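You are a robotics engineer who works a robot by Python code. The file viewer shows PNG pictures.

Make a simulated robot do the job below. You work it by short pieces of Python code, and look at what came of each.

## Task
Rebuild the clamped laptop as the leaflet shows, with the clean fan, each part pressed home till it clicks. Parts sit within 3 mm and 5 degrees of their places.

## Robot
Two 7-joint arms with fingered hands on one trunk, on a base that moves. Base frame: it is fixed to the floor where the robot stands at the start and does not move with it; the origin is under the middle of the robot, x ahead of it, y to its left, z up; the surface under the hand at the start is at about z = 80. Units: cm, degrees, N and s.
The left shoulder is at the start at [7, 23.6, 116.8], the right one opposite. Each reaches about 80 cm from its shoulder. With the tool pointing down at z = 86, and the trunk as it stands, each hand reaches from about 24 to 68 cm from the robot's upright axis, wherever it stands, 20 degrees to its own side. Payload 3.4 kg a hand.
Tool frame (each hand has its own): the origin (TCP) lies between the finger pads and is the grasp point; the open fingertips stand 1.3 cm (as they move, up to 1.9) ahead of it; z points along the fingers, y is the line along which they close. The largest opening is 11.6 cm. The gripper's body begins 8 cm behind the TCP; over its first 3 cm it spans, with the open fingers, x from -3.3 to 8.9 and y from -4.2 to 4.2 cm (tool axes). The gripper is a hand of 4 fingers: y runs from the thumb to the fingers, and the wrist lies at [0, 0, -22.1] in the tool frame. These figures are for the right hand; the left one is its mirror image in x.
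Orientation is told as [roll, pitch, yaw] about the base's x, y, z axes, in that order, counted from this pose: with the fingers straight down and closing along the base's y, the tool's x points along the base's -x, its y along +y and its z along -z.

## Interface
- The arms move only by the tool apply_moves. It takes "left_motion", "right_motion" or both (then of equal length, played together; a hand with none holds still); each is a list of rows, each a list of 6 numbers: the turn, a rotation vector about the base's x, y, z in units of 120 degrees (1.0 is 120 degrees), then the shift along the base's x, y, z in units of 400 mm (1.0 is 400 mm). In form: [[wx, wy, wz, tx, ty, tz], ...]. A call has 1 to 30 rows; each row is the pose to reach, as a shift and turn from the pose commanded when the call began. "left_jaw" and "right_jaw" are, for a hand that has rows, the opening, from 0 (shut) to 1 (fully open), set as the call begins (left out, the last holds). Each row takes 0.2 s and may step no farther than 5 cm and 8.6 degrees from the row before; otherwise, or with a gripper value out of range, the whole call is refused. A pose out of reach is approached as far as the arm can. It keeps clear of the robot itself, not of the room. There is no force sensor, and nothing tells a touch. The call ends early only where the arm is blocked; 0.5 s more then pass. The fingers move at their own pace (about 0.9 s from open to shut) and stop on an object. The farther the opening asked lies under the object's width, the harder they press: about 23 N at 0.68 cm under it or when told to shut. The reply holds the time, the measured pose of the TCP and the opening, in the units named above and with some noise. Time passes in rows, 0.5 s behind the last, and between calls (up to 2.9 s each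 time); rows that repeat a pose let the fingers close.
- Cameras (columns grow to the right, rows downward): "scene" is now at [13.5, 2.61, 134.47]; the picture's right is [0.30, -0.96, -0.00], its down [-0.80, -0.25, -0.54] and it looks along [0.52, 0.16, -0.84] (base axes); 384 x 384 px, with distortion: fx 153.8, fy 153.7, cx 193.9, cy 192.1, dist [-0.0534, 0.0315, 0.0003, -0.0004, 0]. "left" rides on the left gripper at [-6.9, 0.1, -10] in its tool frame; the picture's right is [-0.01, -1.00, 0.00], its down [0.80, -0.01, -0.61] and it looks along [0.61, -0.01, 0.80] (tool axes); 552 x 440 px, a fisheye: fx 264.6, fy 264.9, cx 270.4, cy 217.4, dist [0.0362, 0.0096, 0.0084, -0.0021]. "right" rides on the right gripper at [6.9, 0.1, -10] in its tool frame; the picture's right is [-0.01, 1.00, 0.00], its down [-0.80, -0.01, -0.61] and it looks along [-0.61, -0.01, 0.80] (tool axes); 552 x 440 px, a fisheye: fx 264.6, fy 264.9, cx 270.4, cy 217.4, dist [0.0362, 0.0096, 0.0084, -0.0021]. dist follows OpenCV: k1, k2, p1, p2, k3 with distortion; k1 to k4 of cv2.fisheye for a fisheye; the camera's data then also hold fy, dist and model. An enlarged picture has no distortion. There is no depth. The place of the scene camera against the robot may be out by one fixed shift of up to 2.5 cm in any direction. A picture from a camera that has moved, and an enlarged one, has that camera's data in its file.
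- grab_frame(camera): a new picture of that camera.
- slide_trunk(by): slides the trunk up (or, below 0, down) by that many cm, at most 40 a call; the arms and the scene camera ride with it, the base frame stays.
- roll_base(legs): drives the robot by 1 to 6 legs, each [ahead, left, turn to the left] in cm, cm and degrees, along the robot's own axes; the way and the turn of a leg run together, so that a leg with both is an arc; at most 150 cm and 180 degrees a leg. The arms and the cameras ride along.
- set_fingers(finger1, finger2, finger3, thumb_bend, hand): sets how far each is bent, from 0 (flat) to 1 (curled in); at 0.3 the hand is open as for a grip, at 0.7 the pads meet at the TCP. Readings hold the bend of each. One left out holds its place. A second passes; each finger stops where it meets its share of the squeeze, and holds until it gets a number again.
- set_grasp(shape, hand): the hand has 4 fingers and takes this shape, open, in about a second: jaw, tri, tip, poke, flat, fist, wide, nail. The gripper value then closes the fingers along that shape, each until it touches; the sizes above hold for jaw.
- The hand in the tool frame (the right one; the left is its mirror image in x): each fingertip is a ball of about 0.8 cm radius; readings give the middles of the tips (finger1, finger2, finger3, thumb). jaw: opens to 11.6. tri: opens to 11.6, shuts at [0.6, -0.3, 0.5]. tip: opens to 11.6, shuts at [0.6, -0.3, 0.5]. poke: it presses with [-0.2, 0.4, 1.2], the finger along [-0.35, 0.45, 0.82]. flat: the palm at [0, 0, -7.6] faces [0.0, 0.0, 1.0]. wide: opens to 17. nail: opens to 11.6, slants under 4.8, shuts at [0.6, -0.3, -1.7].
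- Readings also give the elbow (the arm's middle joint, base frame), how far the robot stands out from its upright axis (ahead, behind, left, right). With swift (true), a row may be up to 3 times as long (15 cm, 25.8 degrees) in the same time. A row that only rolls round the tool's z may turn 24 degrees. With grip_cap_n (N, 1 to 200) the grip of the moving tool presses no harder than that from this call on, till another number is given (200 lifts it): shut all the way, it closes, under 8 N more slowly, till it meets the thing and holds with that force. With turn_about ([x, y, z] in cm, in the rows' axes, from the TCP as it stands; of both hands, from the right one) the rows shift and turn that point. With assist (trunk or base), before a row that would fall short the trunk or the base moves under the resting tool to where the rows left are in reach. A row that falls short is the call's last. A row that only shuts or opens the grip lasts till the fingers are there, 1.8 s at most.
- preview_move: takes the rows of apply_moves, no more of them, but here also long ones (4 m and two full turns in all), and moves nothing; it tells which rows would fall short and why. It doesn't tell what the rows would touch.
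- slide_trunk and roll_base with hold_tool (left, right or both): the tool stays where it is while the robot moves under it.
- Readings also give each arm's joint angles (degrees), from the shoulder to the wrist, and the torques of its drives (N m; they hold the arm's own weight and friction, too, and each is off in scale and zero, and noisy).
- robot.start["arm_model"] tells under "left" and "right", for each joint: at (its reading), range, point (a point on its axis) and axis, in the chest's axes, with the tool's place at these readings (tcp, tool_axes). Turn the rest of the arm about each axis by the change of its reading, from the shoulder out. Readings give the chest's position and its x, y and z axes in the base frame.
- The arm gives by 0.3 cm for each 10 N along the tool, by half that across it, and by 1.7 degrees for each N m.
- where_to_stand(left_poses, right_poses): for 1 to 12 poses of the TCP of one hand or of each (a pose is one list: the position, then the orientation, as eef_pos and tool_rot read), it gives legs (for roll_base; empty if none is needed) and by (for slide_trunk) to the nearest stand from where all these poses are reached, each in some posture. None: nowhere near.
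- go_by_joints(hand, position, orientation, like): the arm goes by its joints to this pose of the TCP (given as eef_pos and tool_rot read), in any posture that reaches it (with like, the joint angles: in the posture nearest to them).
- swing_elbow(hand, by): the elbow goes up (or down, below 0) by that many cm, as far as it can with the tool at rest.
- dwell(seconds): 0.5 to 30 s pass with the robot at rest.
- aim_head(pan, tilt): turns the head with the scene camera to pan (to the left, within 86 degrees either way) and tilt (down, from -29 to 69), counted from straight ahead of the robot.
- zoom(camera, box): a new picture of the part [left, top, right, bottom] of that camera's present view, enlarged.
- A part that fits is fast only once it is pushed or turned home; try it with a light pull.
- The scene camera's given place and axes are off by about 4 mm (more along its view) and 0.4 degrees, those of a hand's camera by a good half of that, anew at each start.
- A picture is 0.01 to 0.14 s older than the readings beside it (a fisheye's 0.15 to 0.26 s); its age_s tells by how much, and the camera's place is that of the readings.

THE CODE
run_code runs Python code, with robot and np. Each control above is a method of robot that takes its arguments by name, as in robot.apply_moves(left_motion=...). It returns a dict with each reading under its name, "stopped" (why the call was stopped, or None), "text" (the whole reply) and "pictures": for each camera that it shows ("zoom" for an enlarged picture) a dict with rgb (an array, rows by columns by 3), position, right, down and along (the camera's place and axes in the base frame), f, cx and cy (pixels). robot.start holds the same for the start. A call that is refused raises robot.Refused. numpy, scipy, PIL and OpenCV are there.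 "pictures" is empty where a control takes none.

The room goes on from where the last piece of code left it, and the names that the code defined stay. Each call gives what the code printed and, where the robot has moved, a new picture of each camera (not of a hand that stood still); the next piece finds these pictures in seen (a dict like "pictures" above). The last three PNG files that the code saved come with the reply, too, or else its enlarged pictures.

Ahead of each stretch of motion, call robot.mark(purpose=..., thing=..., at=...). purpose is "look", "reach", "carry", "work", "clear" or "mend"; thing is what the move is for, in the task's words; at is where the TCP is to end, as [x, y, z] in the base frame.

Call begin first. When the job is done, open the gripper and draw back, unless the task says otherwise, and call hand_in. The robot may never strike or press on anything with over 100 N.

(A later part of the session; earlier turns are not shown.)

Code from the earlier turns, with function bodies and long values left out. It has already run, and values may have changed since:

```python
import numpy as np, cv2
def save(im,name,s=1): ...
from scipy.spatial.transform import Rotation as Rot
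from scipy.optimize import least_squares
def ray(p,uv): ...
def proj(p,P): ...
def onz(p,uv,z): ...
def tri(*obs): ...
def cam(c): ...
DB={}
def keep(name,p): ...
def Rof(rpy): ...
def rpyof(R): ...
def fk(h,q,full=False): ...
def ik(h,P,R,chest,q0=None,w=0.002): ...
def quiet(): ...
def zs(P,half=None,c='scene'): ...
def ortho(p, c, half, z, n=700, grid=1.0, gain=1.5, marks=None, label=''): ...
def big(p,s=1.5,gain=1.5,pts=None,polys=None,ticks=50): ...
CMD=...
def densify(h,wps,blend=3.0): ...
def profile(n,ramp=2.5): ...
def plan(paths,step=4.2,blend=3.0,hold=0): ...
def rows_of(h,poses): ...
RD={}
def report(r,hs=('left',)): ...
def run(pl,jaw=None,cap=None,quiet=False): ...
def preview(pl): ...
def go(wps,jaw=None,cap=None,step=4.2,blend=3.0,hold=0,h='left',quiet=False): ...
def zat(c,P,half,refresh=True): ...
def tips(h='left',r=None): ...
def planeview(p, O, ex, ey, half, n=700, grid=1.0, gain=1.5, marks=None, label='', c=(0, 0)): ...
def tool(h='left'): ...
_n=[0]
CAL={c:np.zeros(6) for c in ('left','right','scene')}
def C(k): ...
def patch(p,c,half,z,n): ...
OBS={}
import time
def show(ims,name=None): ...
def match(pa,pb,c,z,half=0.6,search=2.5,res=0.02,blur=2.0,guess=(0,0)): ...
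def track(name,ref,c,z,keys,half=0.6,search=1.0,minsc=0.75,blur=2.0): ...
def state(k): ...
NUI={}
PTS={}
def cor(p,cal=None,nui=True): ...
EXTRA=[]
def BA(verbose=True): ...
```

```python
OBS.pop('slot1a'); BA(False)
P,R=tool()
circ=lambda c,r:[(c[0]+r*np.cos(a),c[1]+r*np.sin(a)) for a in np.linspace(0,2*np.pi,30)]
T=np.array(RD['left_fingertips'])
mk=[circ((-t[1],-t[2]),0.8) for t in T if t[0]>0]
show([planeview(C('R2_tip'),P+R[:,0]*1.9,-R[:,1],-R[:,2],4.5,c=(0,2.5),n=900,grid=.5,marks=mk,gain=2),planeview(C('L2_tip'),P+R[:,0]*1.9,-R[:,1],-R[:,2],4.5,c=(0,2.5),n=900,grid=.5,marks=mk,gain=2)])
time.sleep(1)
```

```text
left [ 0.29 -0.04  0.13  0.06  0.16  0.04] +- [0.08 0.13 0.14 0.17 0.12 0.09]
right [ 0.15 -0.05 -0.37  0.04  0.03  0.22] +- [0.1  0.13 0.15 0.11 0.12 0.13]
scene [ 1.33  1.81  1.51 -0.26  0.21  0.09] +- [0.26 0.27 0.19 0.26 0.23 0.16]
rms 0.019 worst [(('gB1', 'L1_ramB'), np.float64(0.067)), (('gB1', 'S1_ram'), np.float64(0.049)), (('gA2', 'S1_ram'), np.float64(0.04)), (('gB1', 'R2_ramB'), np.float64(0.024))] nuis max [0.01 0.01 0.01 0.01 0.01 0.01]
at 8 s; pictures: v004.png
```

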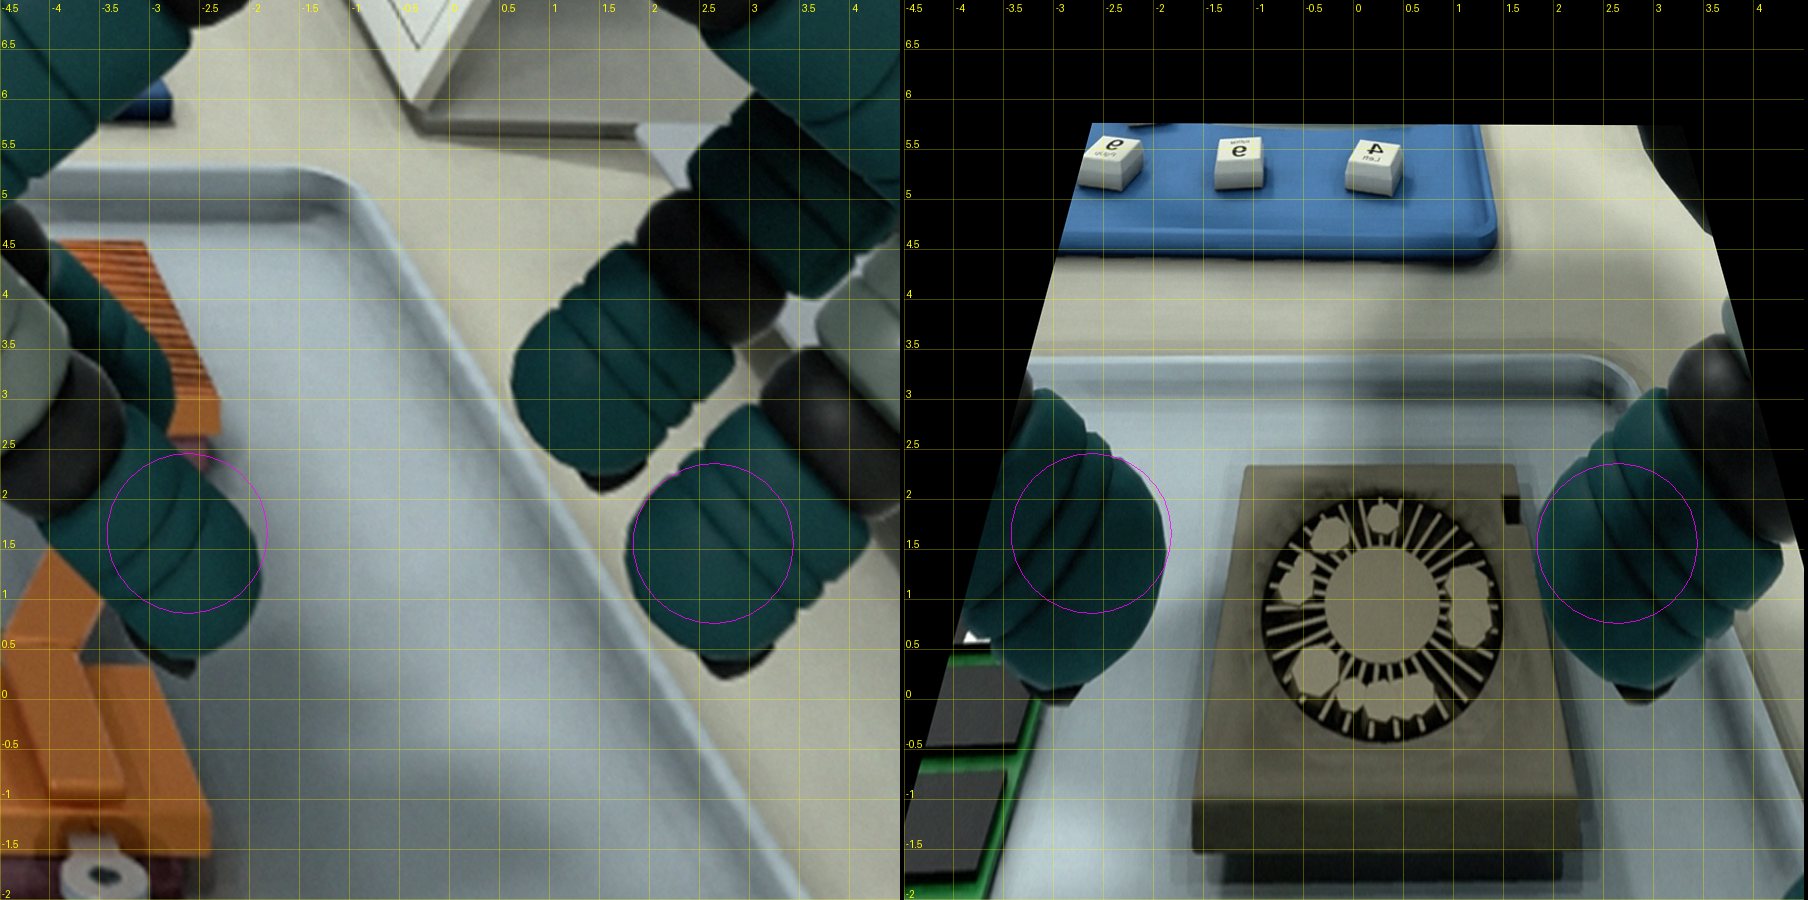

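```python
def show(ims,name=None):
    _n[0]+=1; H=max(i.shape[0] for i in ims); time.sleep(0.6)
    save(np.hstack([np.pad(i,((0,H-i.shape[0]),(0,4),(0,0))) for i in ims]),f'v{_n[0]:03d}.png'); time.sleep(0.3)
def rect(c,yaw,lx,ly,z=None):
    a=np.radians(yaw); ex=np.array([np.cos(a),np.sin(a)]); ey=np.array([-np.sin(a),np.cos(a)])
    return [np.r_[np.array(c[:2])+sx*lx/2*ex+sy*ly/2*ey,(z if z is not None else (c[2] if len(c)>2 else 0))] for sx,sy in((1,1),(1,-1),(-1,-1),(-1,1))]
m=[rect((51.75,-5.15),2.7,3.0,6.96)]
show([ortho(C('L2_ramA'),[51.7,-5.2],4.2,80.27,n=840,grid=.5,marks=m),ortho(C('L2_fan'),[45,-5.2],4.2,81.6,n=840,grid=.5,gain=2)])
```

```text
at 8 s; pictures: v005.png
```

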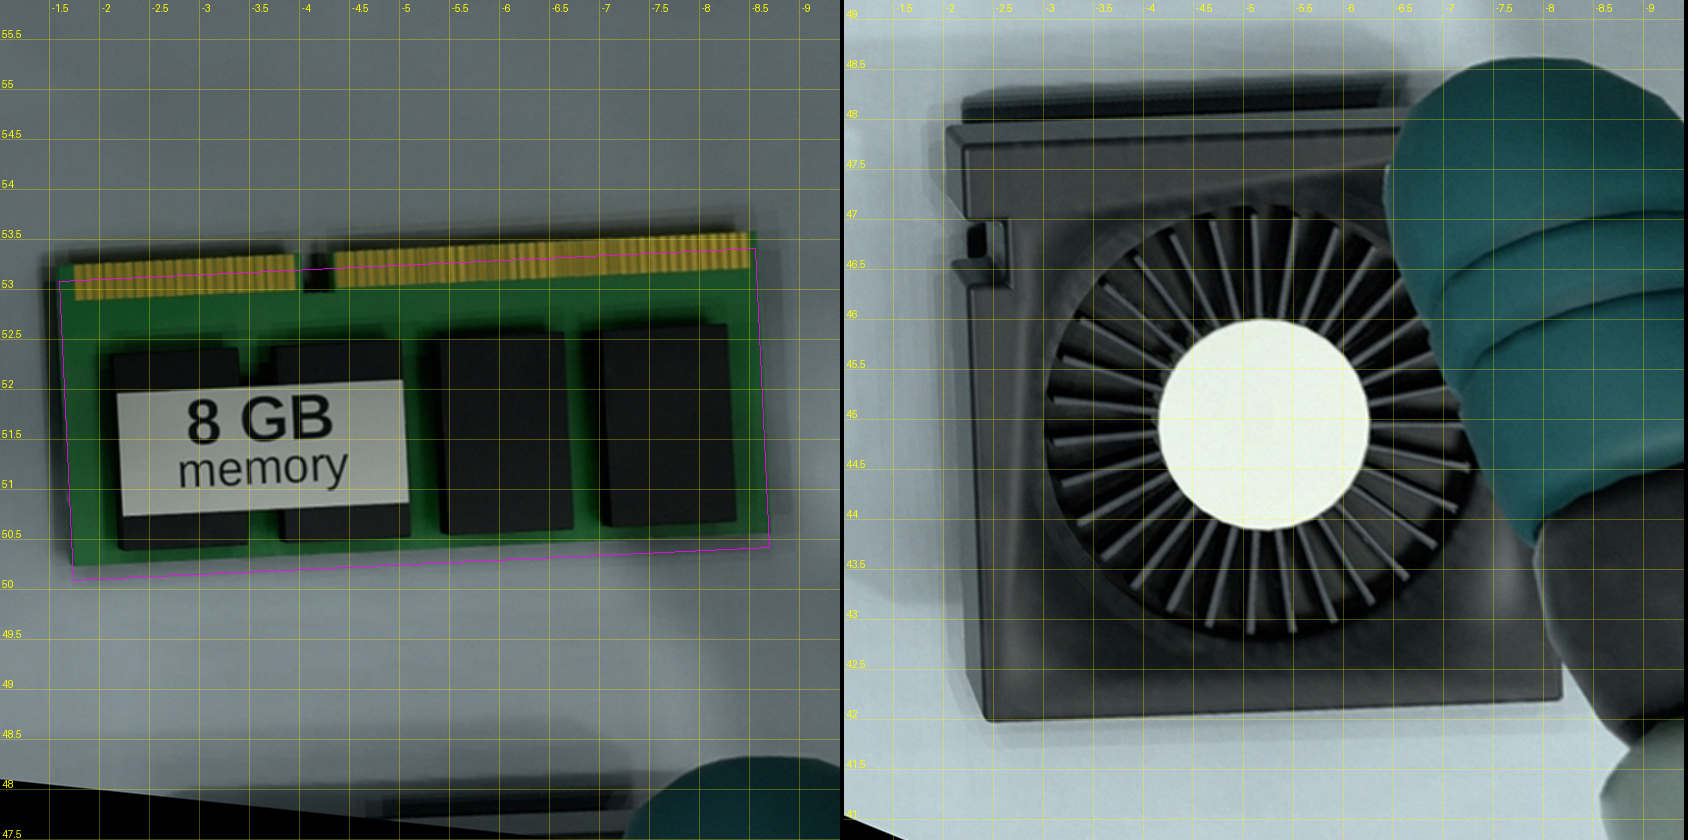

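```python
robot.mark(purpose='reach',thing='memory module',at=[52.05,-5.1,81.6])
r=go([([52.1,-5.08,81.6],[0,0,92.8])],jaw=3.0,step=2.5)
def side(half=4.5,c=(0,2.2),keyn=None,n=800,xoff=1.9):
    P,R=tool(); T=np.array(RD['left_fingertips'])
    z=zat('right',P+R@np.array([xoff,0,-c[1]]),half*1.05)
    if keyn: keep(keyn,z)
    mk=[circ((-t[1],-t[2]),0.8) for t in T if t[0]*xoff>0]
    return planeview(cor(z),P+R[:,0]*xoff,-R[:,1],-R[:,2],half,c=c,n=n,grid=.5,marks=mk,gain=2)
z=keep('L3_ramA',zat('left',[51.9,-5.15,80.3],4.3))
show([side(5,keyn='R3'),ortho(cor(z),[51.9,-5.2],4.2,80.27,n=800,grid=.5,marks=[rect((51.9,-5.15),2.8,3.0,6.96)])])
```

```text
left t 9.3 stopped None pos [52.06, -5.34, 81.72] rot [0.0, -0.2, 92.6] w 2.93 | err [-0.04 -0.26  0.12]
   tips [[-2.01, 2.29, -1.7], [2.0, 2.3, -1.87], [1.89, -2.25, -1.69], [-1.84, -2.29, -1.66]] bend [0.64, 0.64, 0.64, 0.48]
   q [72.0, 6.4, -92.5, 83.6, -107.5, 83.8, 81.2] tq [7.61, -2.59, 6.63, 0.98, -0.1, -0.04, 0.04]
at 9 s; pictures: scene, left, v006.png
```

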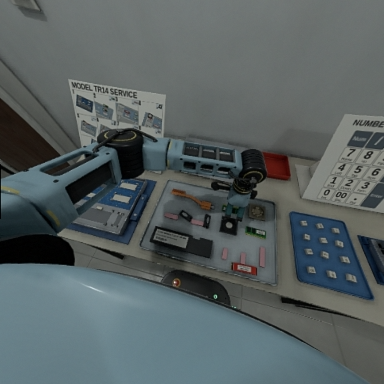

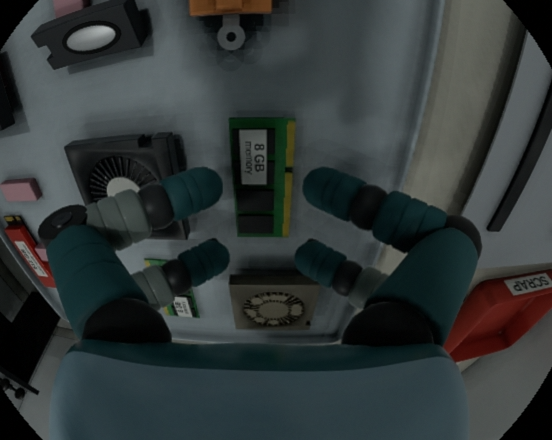

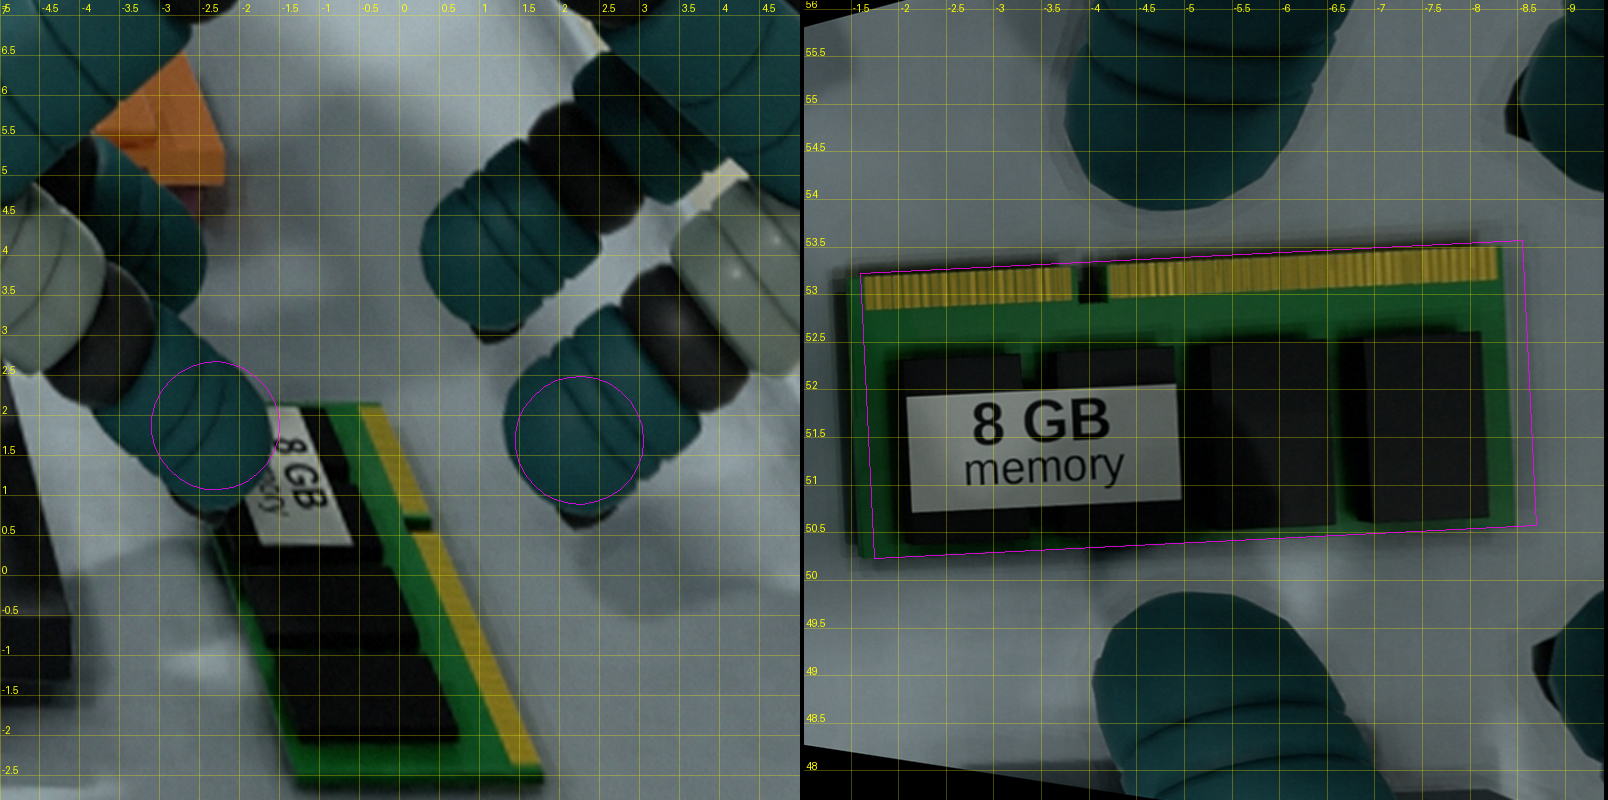

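```python
track('labA','R0_ramA',None,80.5,['L3_ramA'],half=0.55)
robot.mark(purpose='reach',thing='memory module',at=[52.25,-5.1,79.3])
r=go([([52.28,-4.9,79.25],[0,0.1,92.9])],step=0.8)
z=keep('L4_ramA',zat('left',[51.9,-5.15,80.3],5))
show([side(5,keyn='R4'),big(cor(z),1.45)])
```

```text
labA L3_ramA:-0.04,0.12(0.87)
left t 10.6 stopped None pos [52.33, -5.01, 79.58] rot [-0.1, -0.2, 92.8] w 2.95 | err [ 0.05 -0.11  0.33]
   tips [[-1.9, 2.32, -1.8], [2.0, 2.3, -1.87], [1.97, -2.15, -1.8], [-1.84, -2.29, -1.66]] bend [0.64, 0.64, 0.64, 0.48]
   q [70.2, 6.1, -93.9, 81.3, -108.9, 81.4, 80.1] tq [5.97, -4.25, 3.94, 0.29, 0.1, -0.1, 0.04]
at 11 s; pictures: scene, left, v007.png
```

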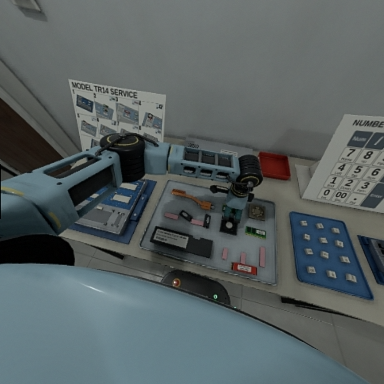

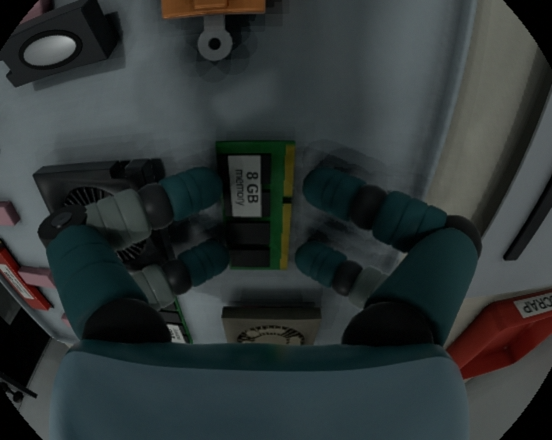

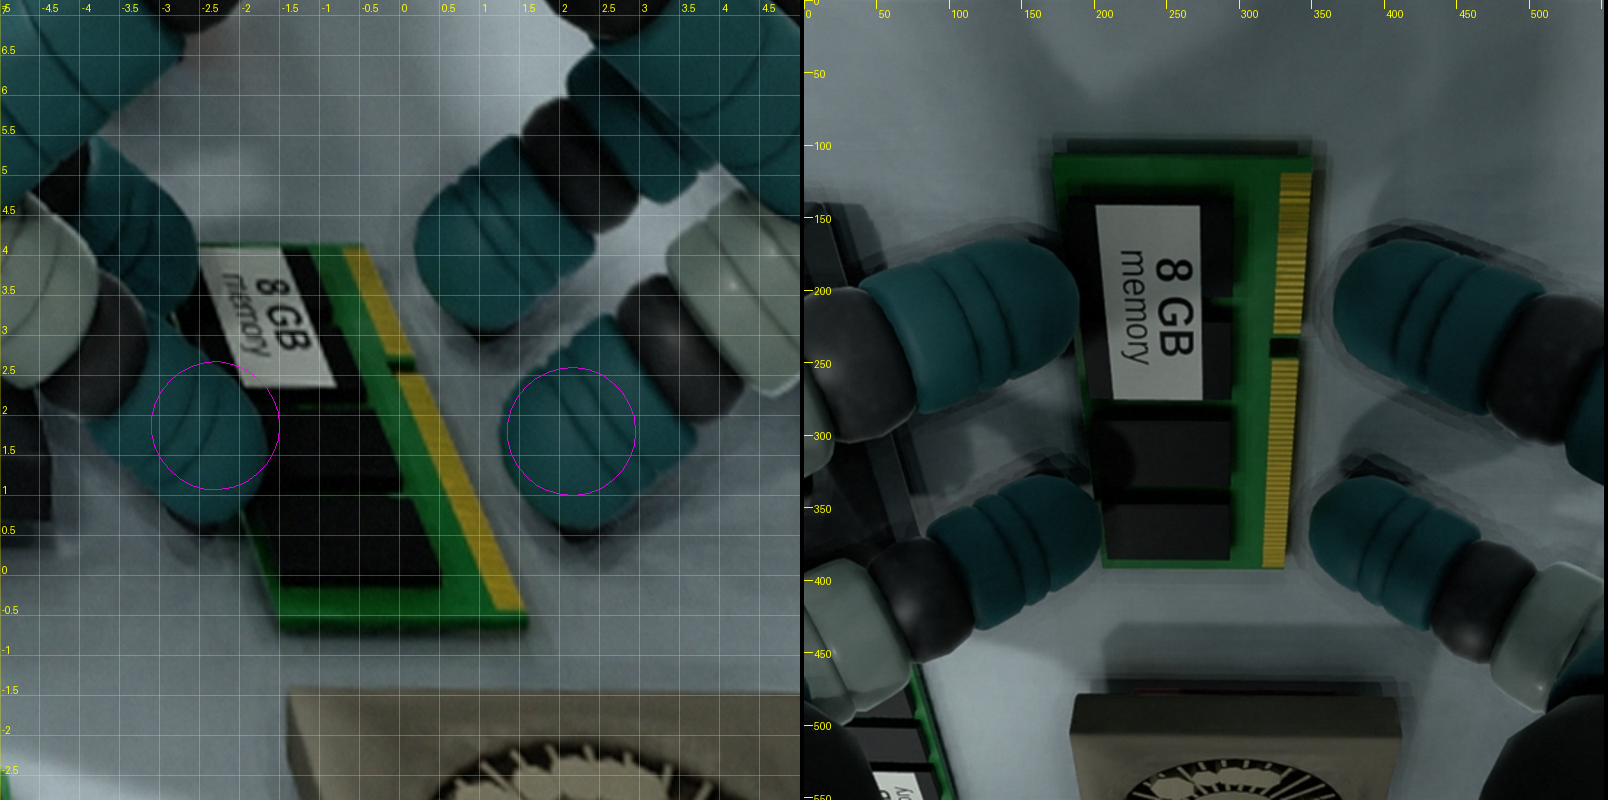

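```python
def grip(jaw,cap=None,n=1,h='left'):
    return run({h:[CMD[h]]*n},{h:jaw},cap)
robot.mark(purpose='reach',thing='memory module',at=[52.3,-5.0,79.5])
r=grip(0,cap=5)
z=keep('L5_ramA',zat('left',[52.2,-5.15,80.3],5))
show([side(5,keyn='R5'),big(cor(z),1.45)])
```

```text
left t 11.5 stopped None pos [52.2, -4.9, 79.51] rot [-0.1, -0.1, 92.6] w 1.79 | err [-0.08  0.    0.26]
   tips [[-1.9, 1.83, -1.7], [1.91, 1.82, -1.65], [1.8, -1.65, -1.73], [-1.93, -1.72, -1.72]] bend [0.68, 0.68, 0.69, 0.48]
   q [70.3, 6.0, -93.9, 81.3, -108.9, 81.4, 80.0] tq [5.98, -1.93, 3.22, 0.56, 0.01, -0.02, 0.0]
at 11 s; pictures: scene, left, v008.png
```

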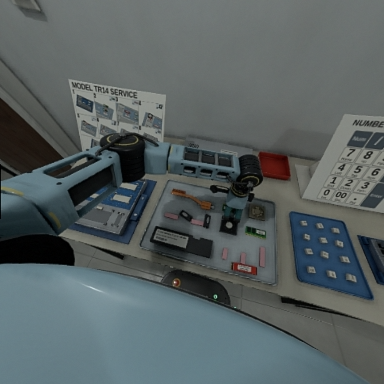

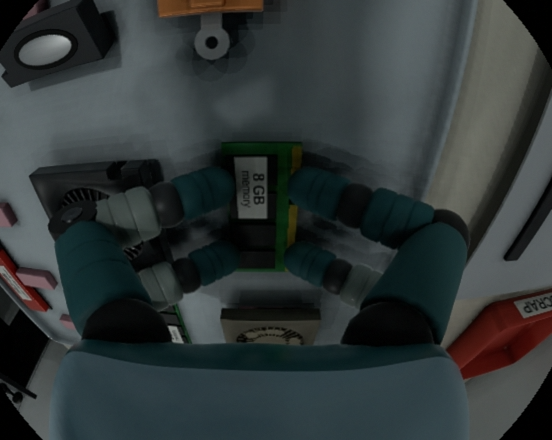

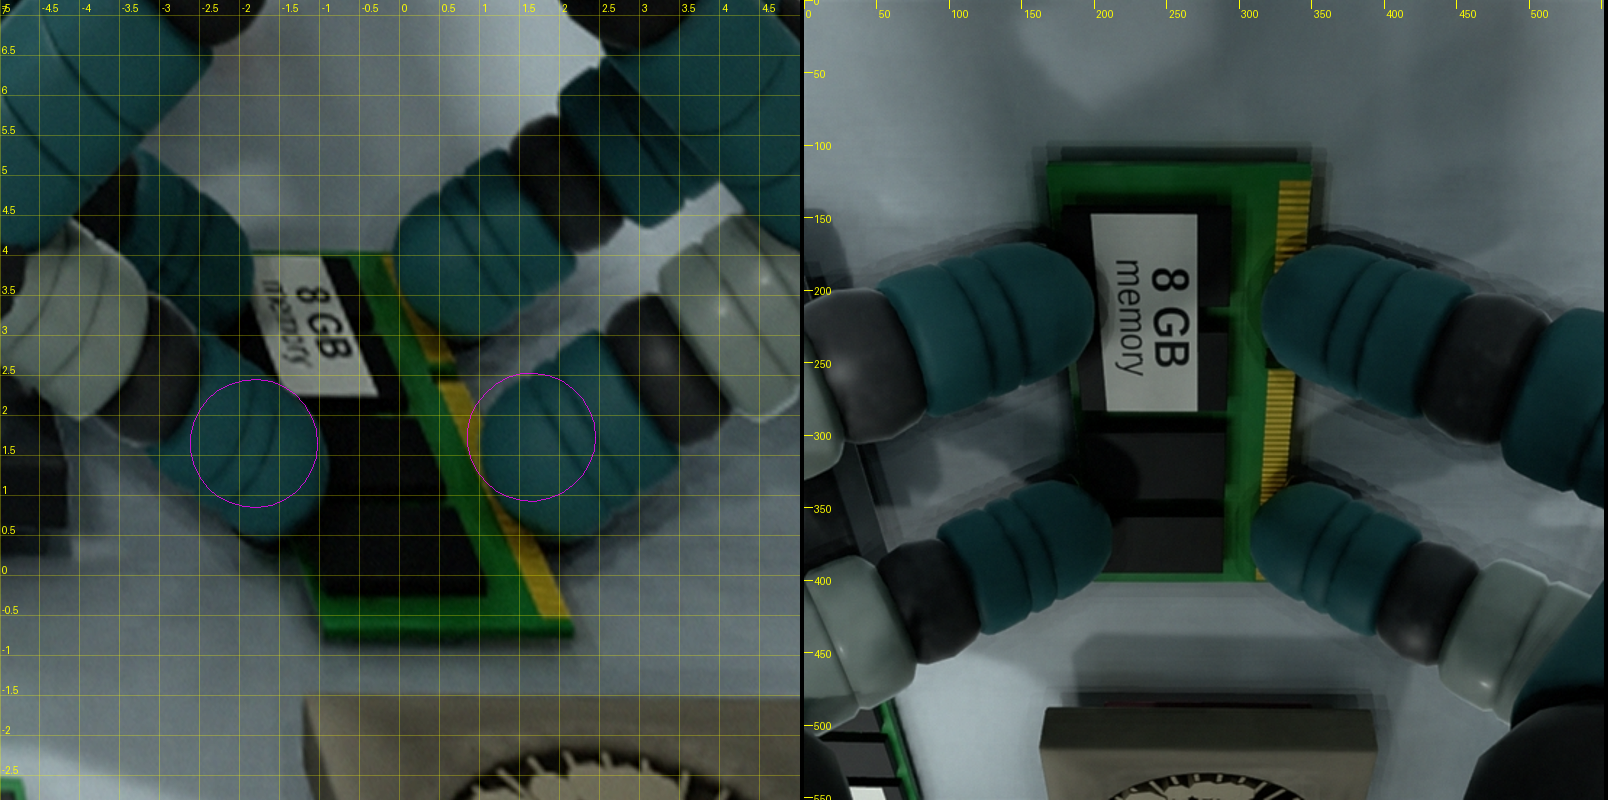

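```python
robot.mark(purpose='carry',thing='memory module',at=[52.2,-4.9,84])
r=go([([52.28,-4.9,84.0],None)],step=0.8)
P,R=tool()
z=keep('L6_ramA',zat('left',P+[0,0,.6],5))
show([side(5,keyn='R6'),big(cor(z),1.45)])
```

```text
left t 13.5 stopped None pos [52.29, -5.0, 84.15] rot [-0.1, -0.1, 93.1] w 1.92 | err [ 0.01 -0.1   0.15]
   tips [[-1.89, 1.65, -1.77], [1.98, 1.71, -1.82], [1.93, -1.7, -1.77], [-1.93, -1.72, -1.72]] bend [0.69, 0.69, 0.69, 0.48]
   q [74.1, 7.3, -90.7, 85.8, -105.7, 86.2, 82.2] tq [8.37, -3.2, 7.48, 0.27, 0.0, 0.19, -0.06]
at 13 s; pictures: scene, left, v009.png
```

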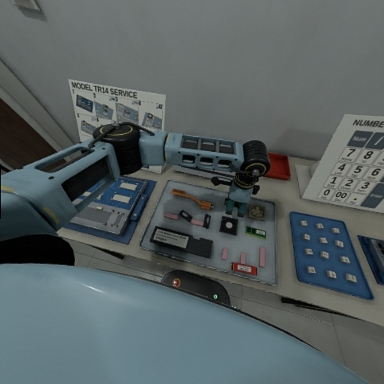

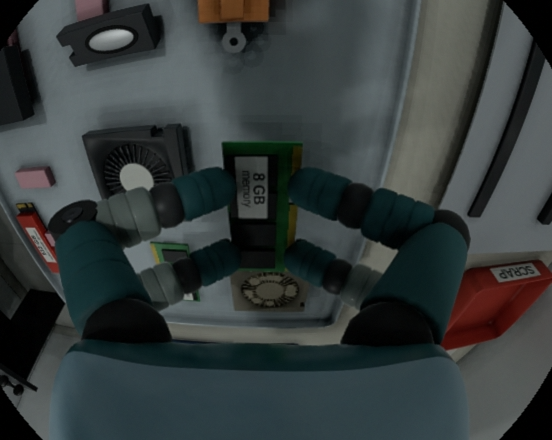

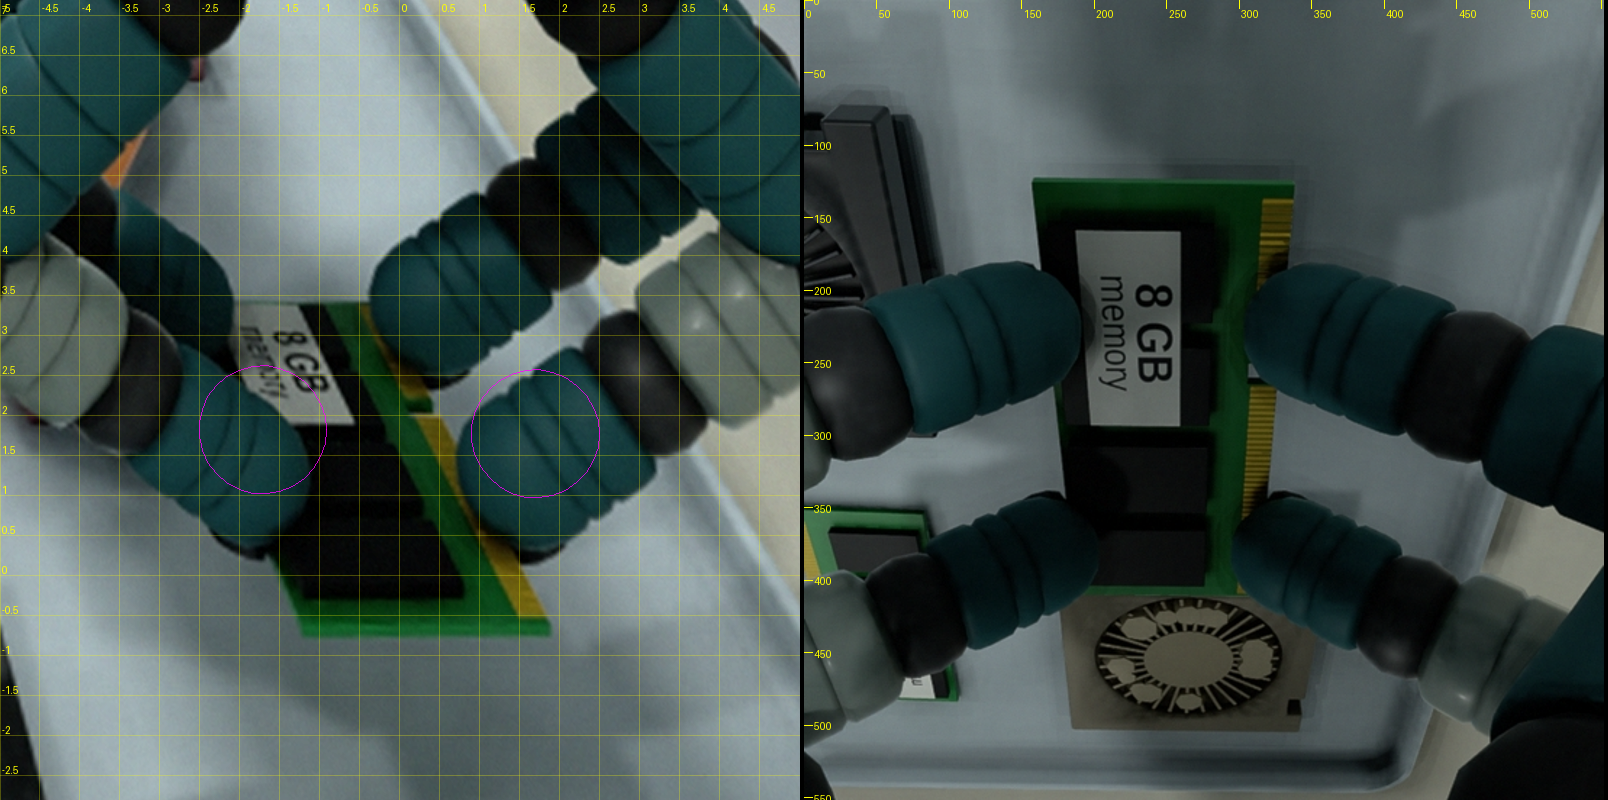

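```python
MOUNTS=[]
def addmount():
    p=cam('left'); P,R=tool(); Rc=np.stack([p['right'],p['down'],p['along']],1)
    MOUNTS.append(np.r_[R.T@(p['position']-P),Rot.from_matrix(R.T@Rc).as_rotvec()]); print('mount',np.round(MOUNTS[-1],4).tolist())
addmount()
robot.mark(purpose='carry',thing='memory module',at=[49.3,32,87.5])
r=go([([51.5,4,88.5],None),([49.3,32,87.5],[0,0,92.7])],step=3.5,blend=6)
addmount()
z1=keep('L7_s1',zat('left',[49.1,37,81.5],5.5)); z2=keep('L7_s2',zat('left',[43.2,36.7,81.5],5)); keep('L7_full',cam('left')); DB['L7_full']['cam']='left'
show([ortho(cor(z1),[49.5,36.7],5,81.5,n=800,grid=.5),ortho(cor(z2),[43.2,36.7],5,81.5,n=800,grid=.5)])
```

```text
mount [-6.91, 0.21, -10.0883, -0.5102, 0.5112, -1.5203]
left t 16.7 stopped None pos [49.28, 31.86, 87.64] rot [0.0, -0.1, 93.0] w 1.93 | err [-0.02 -0.14  0.14]
   tips [[-1.89, 1.75, -1.7], [1.88, 1.83, -1.79], [1.93, -1.7, -1.77], [-1.91, -1.66, -1.77]] bend [0.69, 0.69, 0.7, 0.48]
   q [72.2, 78.9, -83.9, 120.4, -98.9, 81.9, 45.0] tq [5.11, 0.28, 6.97, -0.4, -0.09, 0.09, 0.05]
mount [-7.1297, 0.2381, -9.9976, -0.5098, 0.5138, -1.5193]
at 17 s; pictures: scene, left, v010.png
```

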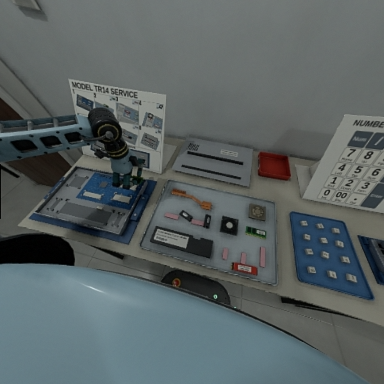

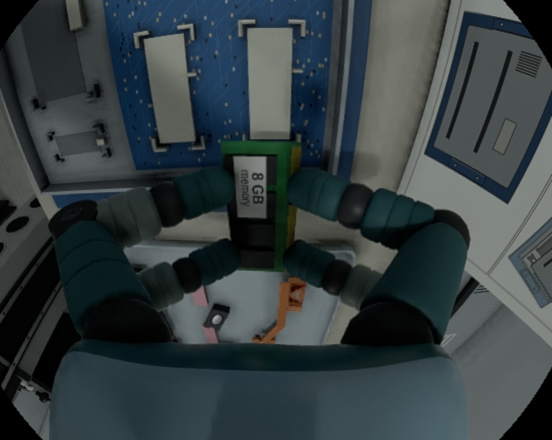

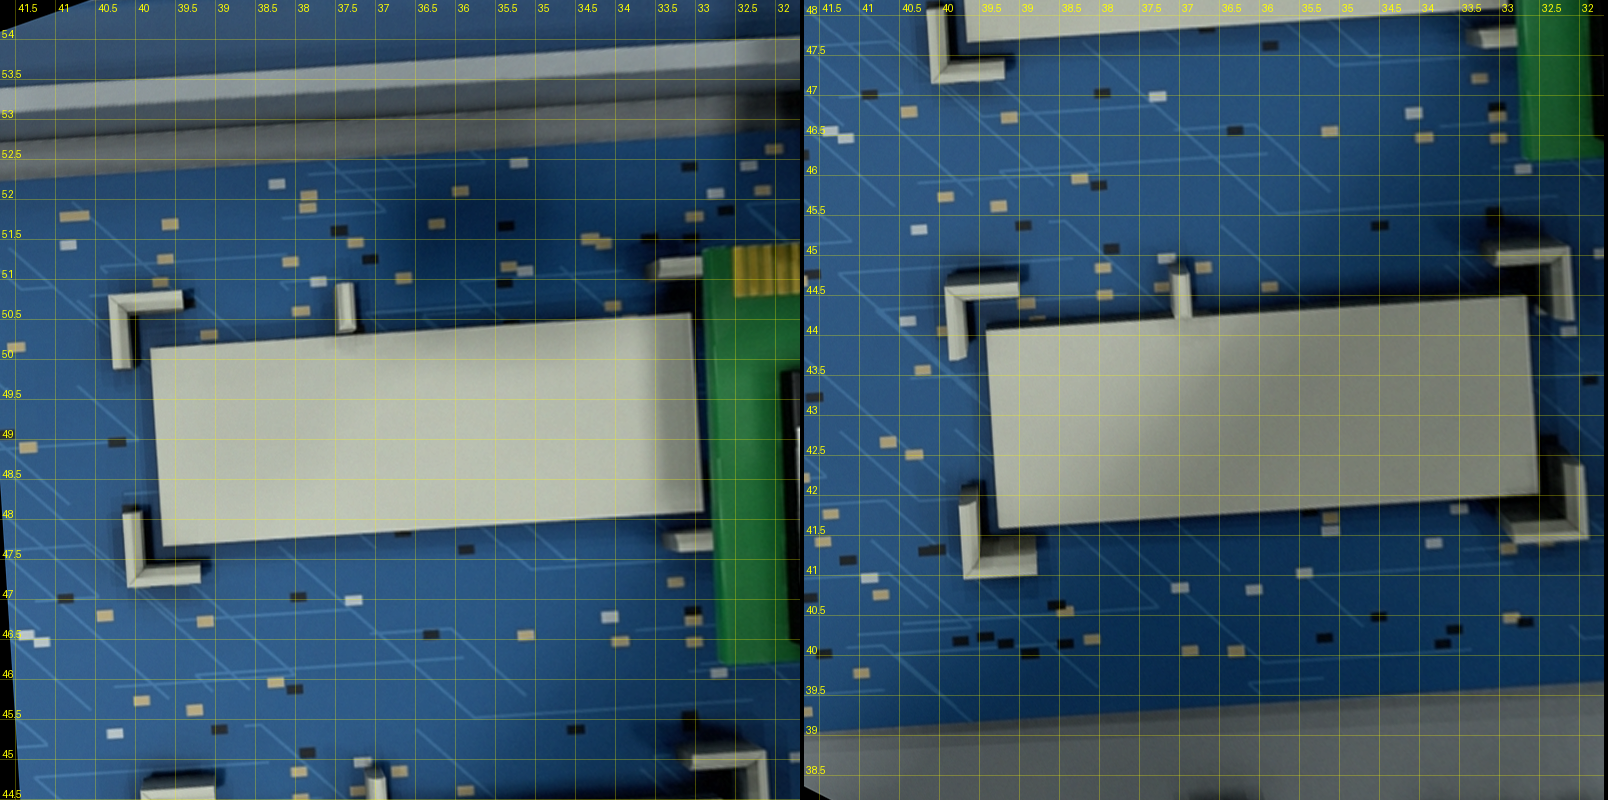

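```python
for k in ['R2_tip','R3','R4','R5','R6']:
    print(k,np.round(DB[k]['position'],3).tolist(),np.round(DB[k]['along'],4).tolist(),np.round(DB[k]['right'],4).tolist())
g=robot.grab_frame(camera='right'); print(g.keys(), g['pictures']['right']['position'], RD['right_eef_pos'], RD['chest position'])
for k,p in DB.items(): p['cam']={'L':'left','R':'right','S':'scene'}[k[0]]
track('b1','L7_s1',(51.8,38.0),81.5,['L0_ram1','L0_ram','S1_slots'],half=0.7)
track('b2','L7_s1',(46.6,33.5),81.5,['L0_ram1','L0_ram','S1_slots'],half=0.6)
track('b3','L7_s2',(45.8,38.8),81.5,['L0_ram2','L0_ram','S1_slots'],half=0.7)
track('b4','L7_s2',(40.3,36.6),81.5,['L0_ram2','L0_ram','S1_slots'],half=0.7)
track('p1a','L7_s1',(48.1,32.95),81.5,['L0_ram1'],half=0.15,search=.4,blur=1)
track('p1b','L7_s1',(50.12,39.8),81.5,['L0_ram1'],half=0.15,search=.5,blur=1)
track('p1c','L7_s1',(47.68,39.65),81.5,['L0_ram1'],half=0.15,search=.5,blur=1)
show([ortho(C('L0_ram1'),[49.5,36.7],5,81.5,n=800,grid=.5),ortho(C('S1_slots'),[49.5,36.7],5,81.5,n=800,grid=.5)])
```

```text
R2_tip [41.85, -50.61, 111.54] [0.0069, 0.7365, -0.6764] [-1.0, 0.0088, -0.0006]
R3 [41.83, -50.59, 111.52] [0.0069, 0.7366, -0.6763] [-1.0, 0.0089, -0.0006]
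R4 [41.85, -50.59, 111.63] [0.0062, 0.736, -0.677] [-1.0, 0.0083, -0.0002]
R5 [41.87, -50.61, 111.6] [0.0061, 0.7361, -0.6769] [-1.0, 0.0084, 0.0001]
R6 [41.9, -50.58, 111.53] [0.0049, 0.7375, -0.6754] [-1.0, 0.007, 0.0004]
dict_keys(['stopped', 'text', 'taken', 'pictures']) [ 41.99 -50.47 111.58] [41.91, -42.01, 103.0] [10.3, -0.06, 116.6]
b1 L0_ram1:0.07,-0.01(0.97) L0_ram:0.07,0.00(0.97) S1_slots:0.14,0.07(0.84)
b2 L0_ram1:0.09,0.02(0.93) L0_ram:0.10,0.04(0.93) S1_slots:0.19,0.13(0.89)
b3 L0_ram2:0.11,-0.00(0.99) L0_ram:0.11,0.00(0.99) S1_slots:0.20,0.07(0.98)
b4 L0_ram2:0.14,0.01(0.98) L0_ram:0.14,0.02(0.99) S1_slots:0.25,0.10(0.96)
p1a L0_ram1:0.06,0.15(0.99)
p1b L0_ram1:0.04,0.04(0.98)
p1c L0_ram1:0.07,0.05(0.99)
at 17 s; pictures: v011.png
```

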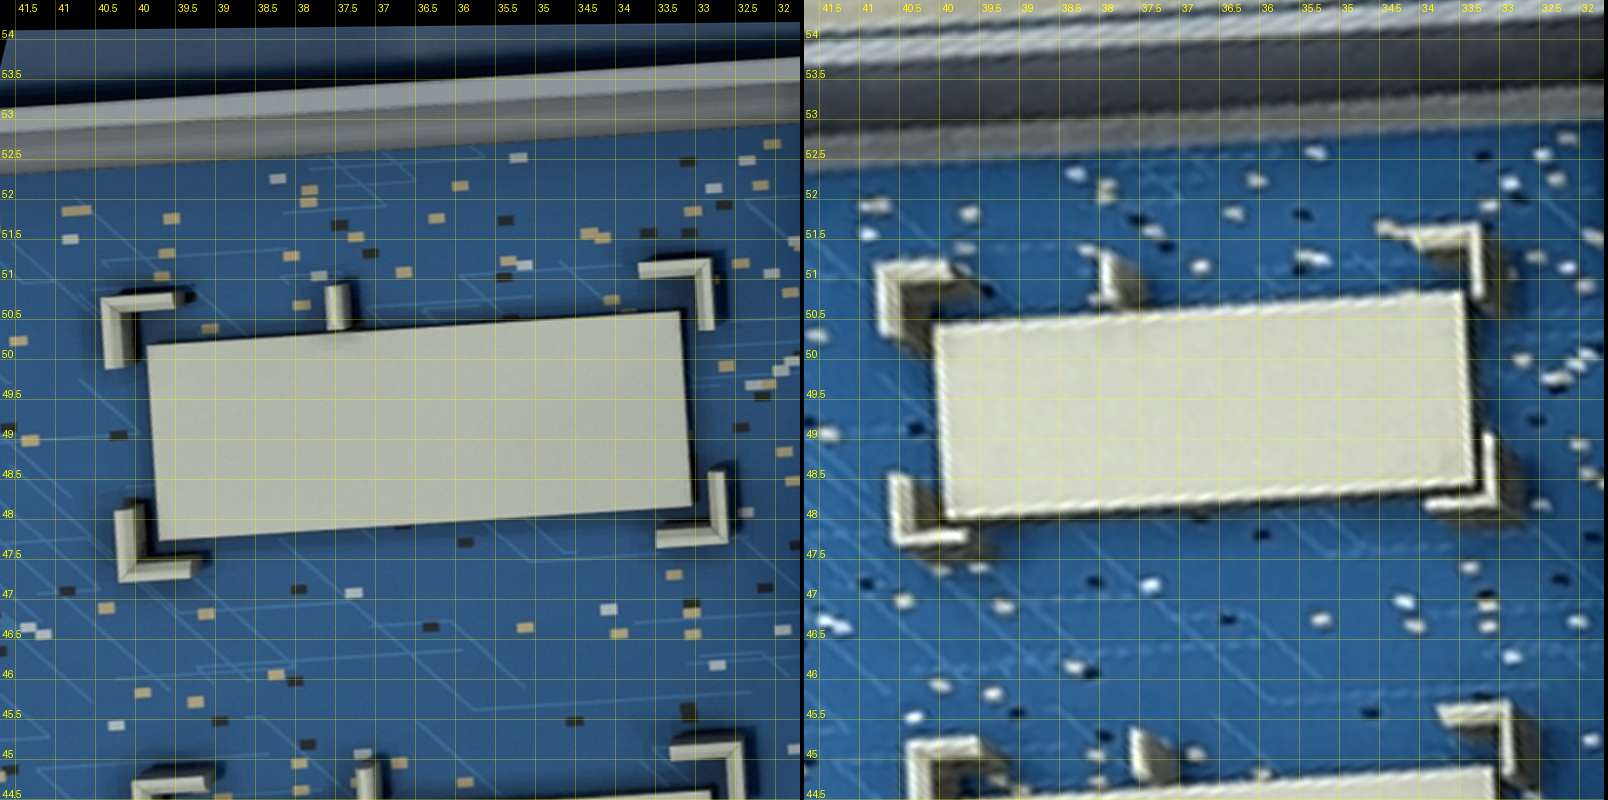

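```python
track('labA','R0_ramA',None,80.5,['L4_ramA','R4'],half=0.55)
track('gA2','R0_ramA',None,80.2,['L3_ramA','L4_ramA'],half=0.3,search=.4)
BA(['b1','b2','b3','b4','p1a','p1b','p1c','labA','gA2','hub'])
def edgefit(p,c,yaw,lx,ly,z,sides=(0,1,2,3),rng=0.2,span=0.8,verbose=True,pol=None):
    # fit the 4 edges of a rectangle on plane z; returns centre, yaw, lx, ly. sides: +x,-y,-x,+y
    g=cv2.GaussianBlur(np.ascontiguousarray(p['rgb']).astype(np.float32),(0,0),0.8)
    a=np.radians(yaw); ex=np.array([np.cos(a),np.sin(a)]); ey=np.array([-np.sin(a),np.cos(a)]); out={}
    for si,(n,t,d,l) in enumerate([(ex,ey,lx/2,ly),(-ey,ex,ly/2,lx),(-ex,-ey,lx/2,ly),(ey,-ex,ly/2,lx)]):
        if si not in sides: continue
        ts=np.linspace(-l/2*span,l/2*span,60); ds=np.arange(-rng,rng+1e-9,0.005)
        Q=np.array(c[:2])+ts[:,None,None]*t+(d+ds)[None,:,None]*n
        uv=proj(p,np.c_[Q.reshape(-1,2),np.full(Q.shape[0]*Q.shape[1],z)]).reshape(len(ts),len(ds),2).astype(np.float32)
        V=cv2.remap(g,uv[...,0],uv[...,1],cv2.INTER_LINEAR); V=cv2.GaussianBlur(V,(0,0),2)
        Gd=np.gradient(V,axis=1); G=np.linalg.norm(Gd,axis=2) if pol is None else -pol*Gd.sum(2)
        best=max(((np.mean([np.interp(o+sl*tt,ds,G[i],left=0,right=0) for i,tt in enumerate(ts)]),o,sl) for o in ds[::4] for sl in np.radians(np.arange(-3,3.1,0.5))))
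        o,sl=best[1:]; e=[]
        for i,tt in enumerate(ts):
            w=np.abs(ds-(o+sl*tt))<0.05; e.append(ds[w][np.argmax(G[i][w])] if w.any() else np.nan)
        e=np.array(e); ok=np.abs(e-(o+sl*ts))<0.04; k=np.polyfit(ts[ok],e[ok],1); out[si]=(d+k[1],-np.degrees(k[0]),l,ok.mean())
    get=lambda i,j,dd:((out[i][0]-out[j][0])/2,out[i][0]+out[j][0]) if i in out and j in out else ((out[i][0]-dd/2,dd) if i in out else (-(out[j][0]-dd/2),dd) if j in out else (0,dd))
    ox,LX=get(0,2,lx); oy,LY=get(3,1,ly); dy=sum(v[1]*v[2]**3 for v in out.values())/sum(v[2]**3 for v in out.values())
    cc=np.array(c[:2])+ox*ex+oy*ey
    if verbose: print('centre',cc,'yaw %.2f'%(yaw+dy),'size %.2f %.2f'%(LX,LY),{k:(round(v[1]+yaw,1),round(v[3],2)) for k,v in out.items()})
    return cc,yaw+dy,LX,LY
zp=np.mean([PTS[k][2] for k in('p1a','p1b','p1c')])
for k,c in (('L7_s1',(49.13,36.35)),('L0_ram1',(49.15,36.4)),('L7_s2',(43.05,35.95)),('L0_ram2',(43.1,36.0))):
    print(k); edgefit(C(k),c,3.6,2.42,6.62,81.9,pol=1)
```

```text
labA L4_ramA:0.02,0.02(0.83) R4:-0.01,0.06(0.80)
gA2 L3_ramA:-0.08,0.13(0.70) L4_ramA:-0.02,-0.02(0.68)
left [0.28 0.01 0.16 0.08 0.19 0.  ] +- [0.05 0.12 0.14 0.15 0.11 0.08]
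right [ 0.12 -0.07 -0.39  0.02  0.08  0.21] +- [0.1  0.12 0.14 0.1  0.11 0.12]
scene [ 1.35  1.83  1.48 -0.26  0.18  0.05] +- [0.22 0.25 0.17 0.24 0.19 0.11]
rms 0.015 worst [(('gB1', 'L1_ramB'), np.float64(0.065)), (('gB1', 'S1_ram'), np.float64(0.048)), (('gA2', 'S1_ram'), np.float64(0.04)), (('gB1', 'R2_ramB'), np.float64(0.024))] nuis max [0.03 0.06 0.02 0.02 0.02 0.01]
labA [51.47 -3.46 80.54] +- [0.04 0.05 0.16]
gA2 [53.38 -8.29 80.25] +- [0.04 0.05 0.16]
hub [44.93 -5.24 81.64] +- [0.04 0.06 0.16]
b1 [51.8  37.96 81.68] +- [0.06 0.06 0.2 ]
b2 [46.66 33.51 81.7 ] +- [0.05 0.06 0.19]
b3 [45.87 38.75 81.69] +- [0.06 0.07 0.2 ]
b4 [40.44 36.57 81.7 ] +- [0.06 0.07 0.19]
p1a [48.16 33.07 81.96] +- [0.05 0.06 0.19]
p1b [50.12 39.73 81.95] +- [0.06 0.07 0.22]
p1c [47.74 39.58 81.95] +- [0.06 0.07 0.24]
L7_s1
centre [49.15 36.37] yaw 3.78 size 2.42 6.61 {0: (np.float64(3.8), np.float64(1.0)), 1: (np.float64(3.9), np.float64(1.0)), 2: (np.float64(3.7), np.float64(1.0)), 3: (np.float64(3.8), np.float64(1.0))}
L0_ram1
centre [49.15 36.39] yaw 3.77 size 2.42 6.60 {0: (np.float64(3.8), np.float64(1.0)), 1: (np.float64(3.8), np.float64(1.0)), 2: (np.float64(3.8), np.float64(1.0)), 3: (np.float64(3.7), np.float64(1.0))}
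L7_s2
centre [43.22 35.98] yaw 3.70 size 2.42 6.61 {0: (np.float64(3.7), np.float64(1.0)), 1: (np.float64(3.8), np.float64(1.0)), 2: (np.float64(3.7), np.float64(1.0)), 3: (np.float64(3.8), np.float64(1.0))}
L0_ram2
centre [43.24 36.01] yaw 3.74 size 2.41 6.59 {0: (np.float64(3.8), np.float64(1.0)), 1: (np.float64(3.8), np.float64(1.0)), 2: (np.float64(3.7), np.float64(1.0)), 3: (np.float64(3.6), np.float64(1.0))}
at 17 s; pictures: none, as the robot has not moved
```

```python
def inhand(p,h='left'):
    # same picture, posed in the level frame of the tool (origin TCP, axes = base axes at yaw 0 rotated by +90 => as for yaw 90)
    m=np.mean(MOUNTS,0); pos=np.array([-6.92,0.13,-10.02]); Rc=Rot.from_rotvec(m[3:]).as_matrix(); R=Rof([0,0,90])
    q=dict(p); q['position']=R@pos; q['right'],q['down'],q['along']=(R@Rc).T; q['cam']='left'; q.pop('done',None)
    return cor(q,nui=False)
P,R=tool()
z=keep('L7_held',zat('left',P+[0,0,.6],5))
ih=inhand(z)
res=edgefit(ih,(0.05,-0.2),0,3.0,6.96,0.66,rng=.3)
show([ortho(ih,[0,0],4.2,0.66,n=840,grid=.5,gain=2.2,marks=[rect(*res)])])
```

```text
centre [ 0.1  -0.22] yaw -0.19 size 2.58 7.18 {0: (np.float64(-0.2), np.float64(0.85)), 1: (np.float64(-2.6), np.float64(1.0)), 2: (np.float64(-0.1), np.float64(0.9)), 3: (np.float64(0.9), np.float64(0.72))}
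at 17 s; pictures: v012.png
```

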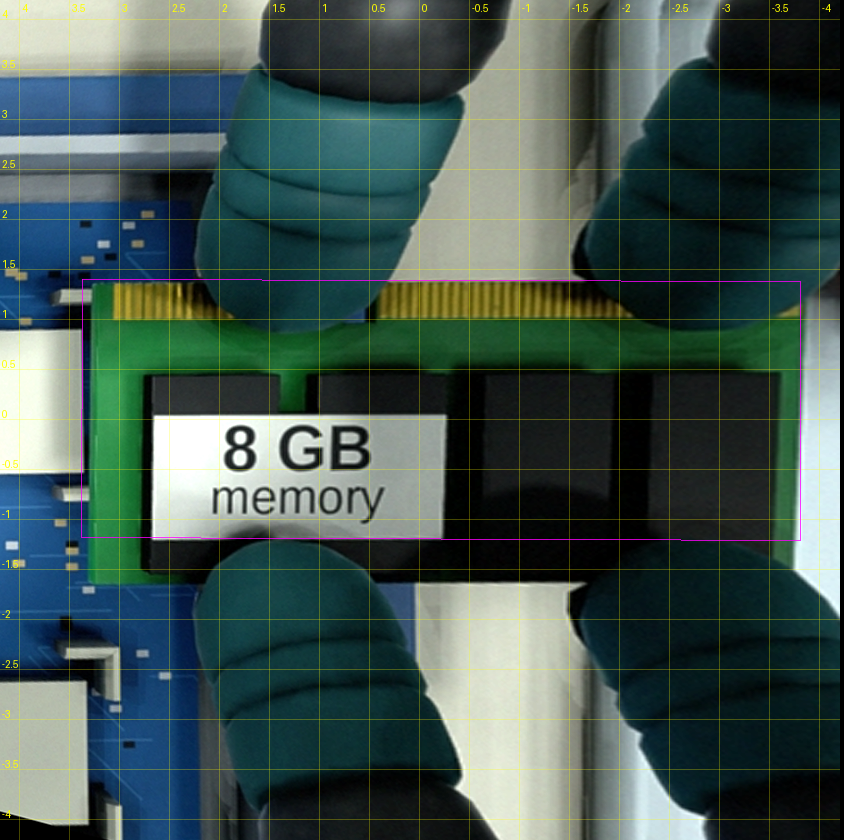

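```python
def tcp_for(target,yaw,off,dyaw,base=90):
    # target: wanted centre of the part; off/dyaw: part in the hand (as at yaw 90); returns TCP xy and hand yaw
    hy=base+yaw-dyaw; a=np.radians(hy-90); Rz=np.array([[np.cos(a),-np.sin(a)],[np.sin(a),np.cos(a)]])
    return np.array(target[:2])-Rz@np.array(off[:2]),hy
xy,hy=tcp_for((49.15,36.38),3.76,(-0.13,-0.31),-0.2); print(xy,hy)
robot.mark(purpose='carry',thing='memory module',at=[xy[0],xy[1],81.4])
r=go([([xy[0],xy[1],84.5],[0,0,hy]),([xy[0],xy[1]+0.08,82.1],[0,0,hy])],step=2,blend=2)
addmount()
z=keep('L8',zat('left',[49.15,36.4,82.2],5.5)); P,R=tool()
show([ortho(cor(z),[49.15,36.4],4.6,82.15,n=920,grid=.5,gain=2,marks=[rect((49.15,36.38),3.76,3.0,6.96)]),big(zat('scene',[49.15,36.4,83],7),2.2)])
```

```text
[49.26 36.7 ] 93.96000000000001
left t 18.9 stopped None pos [49.06, 36.65, 82.02] rot [0.2, -0.1, 93.8] w 0.01 | err [-0.2  -0.13 -0.08]
   tips [[-1.9, 0.62, -1.83], [1.89, 0.6, -1.8], [1.91, -0.61, -1.79], [-1.91, -0.5, -1.9]] bend [0.76, 0.76, 0.76, 0.55]
   q [65.8, 81.4, -86.9, 113.2, -101.8, 72.5, 37.3] tq [4.38, 3.13, 6.63, 0.05, -0.03, 0.11, -0.03]
mount [-7.0574, -0.0514, -10.1179, -0.51, 0.513, -1.5171]
at 19 s; pictures: scene, left, v013.png
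```

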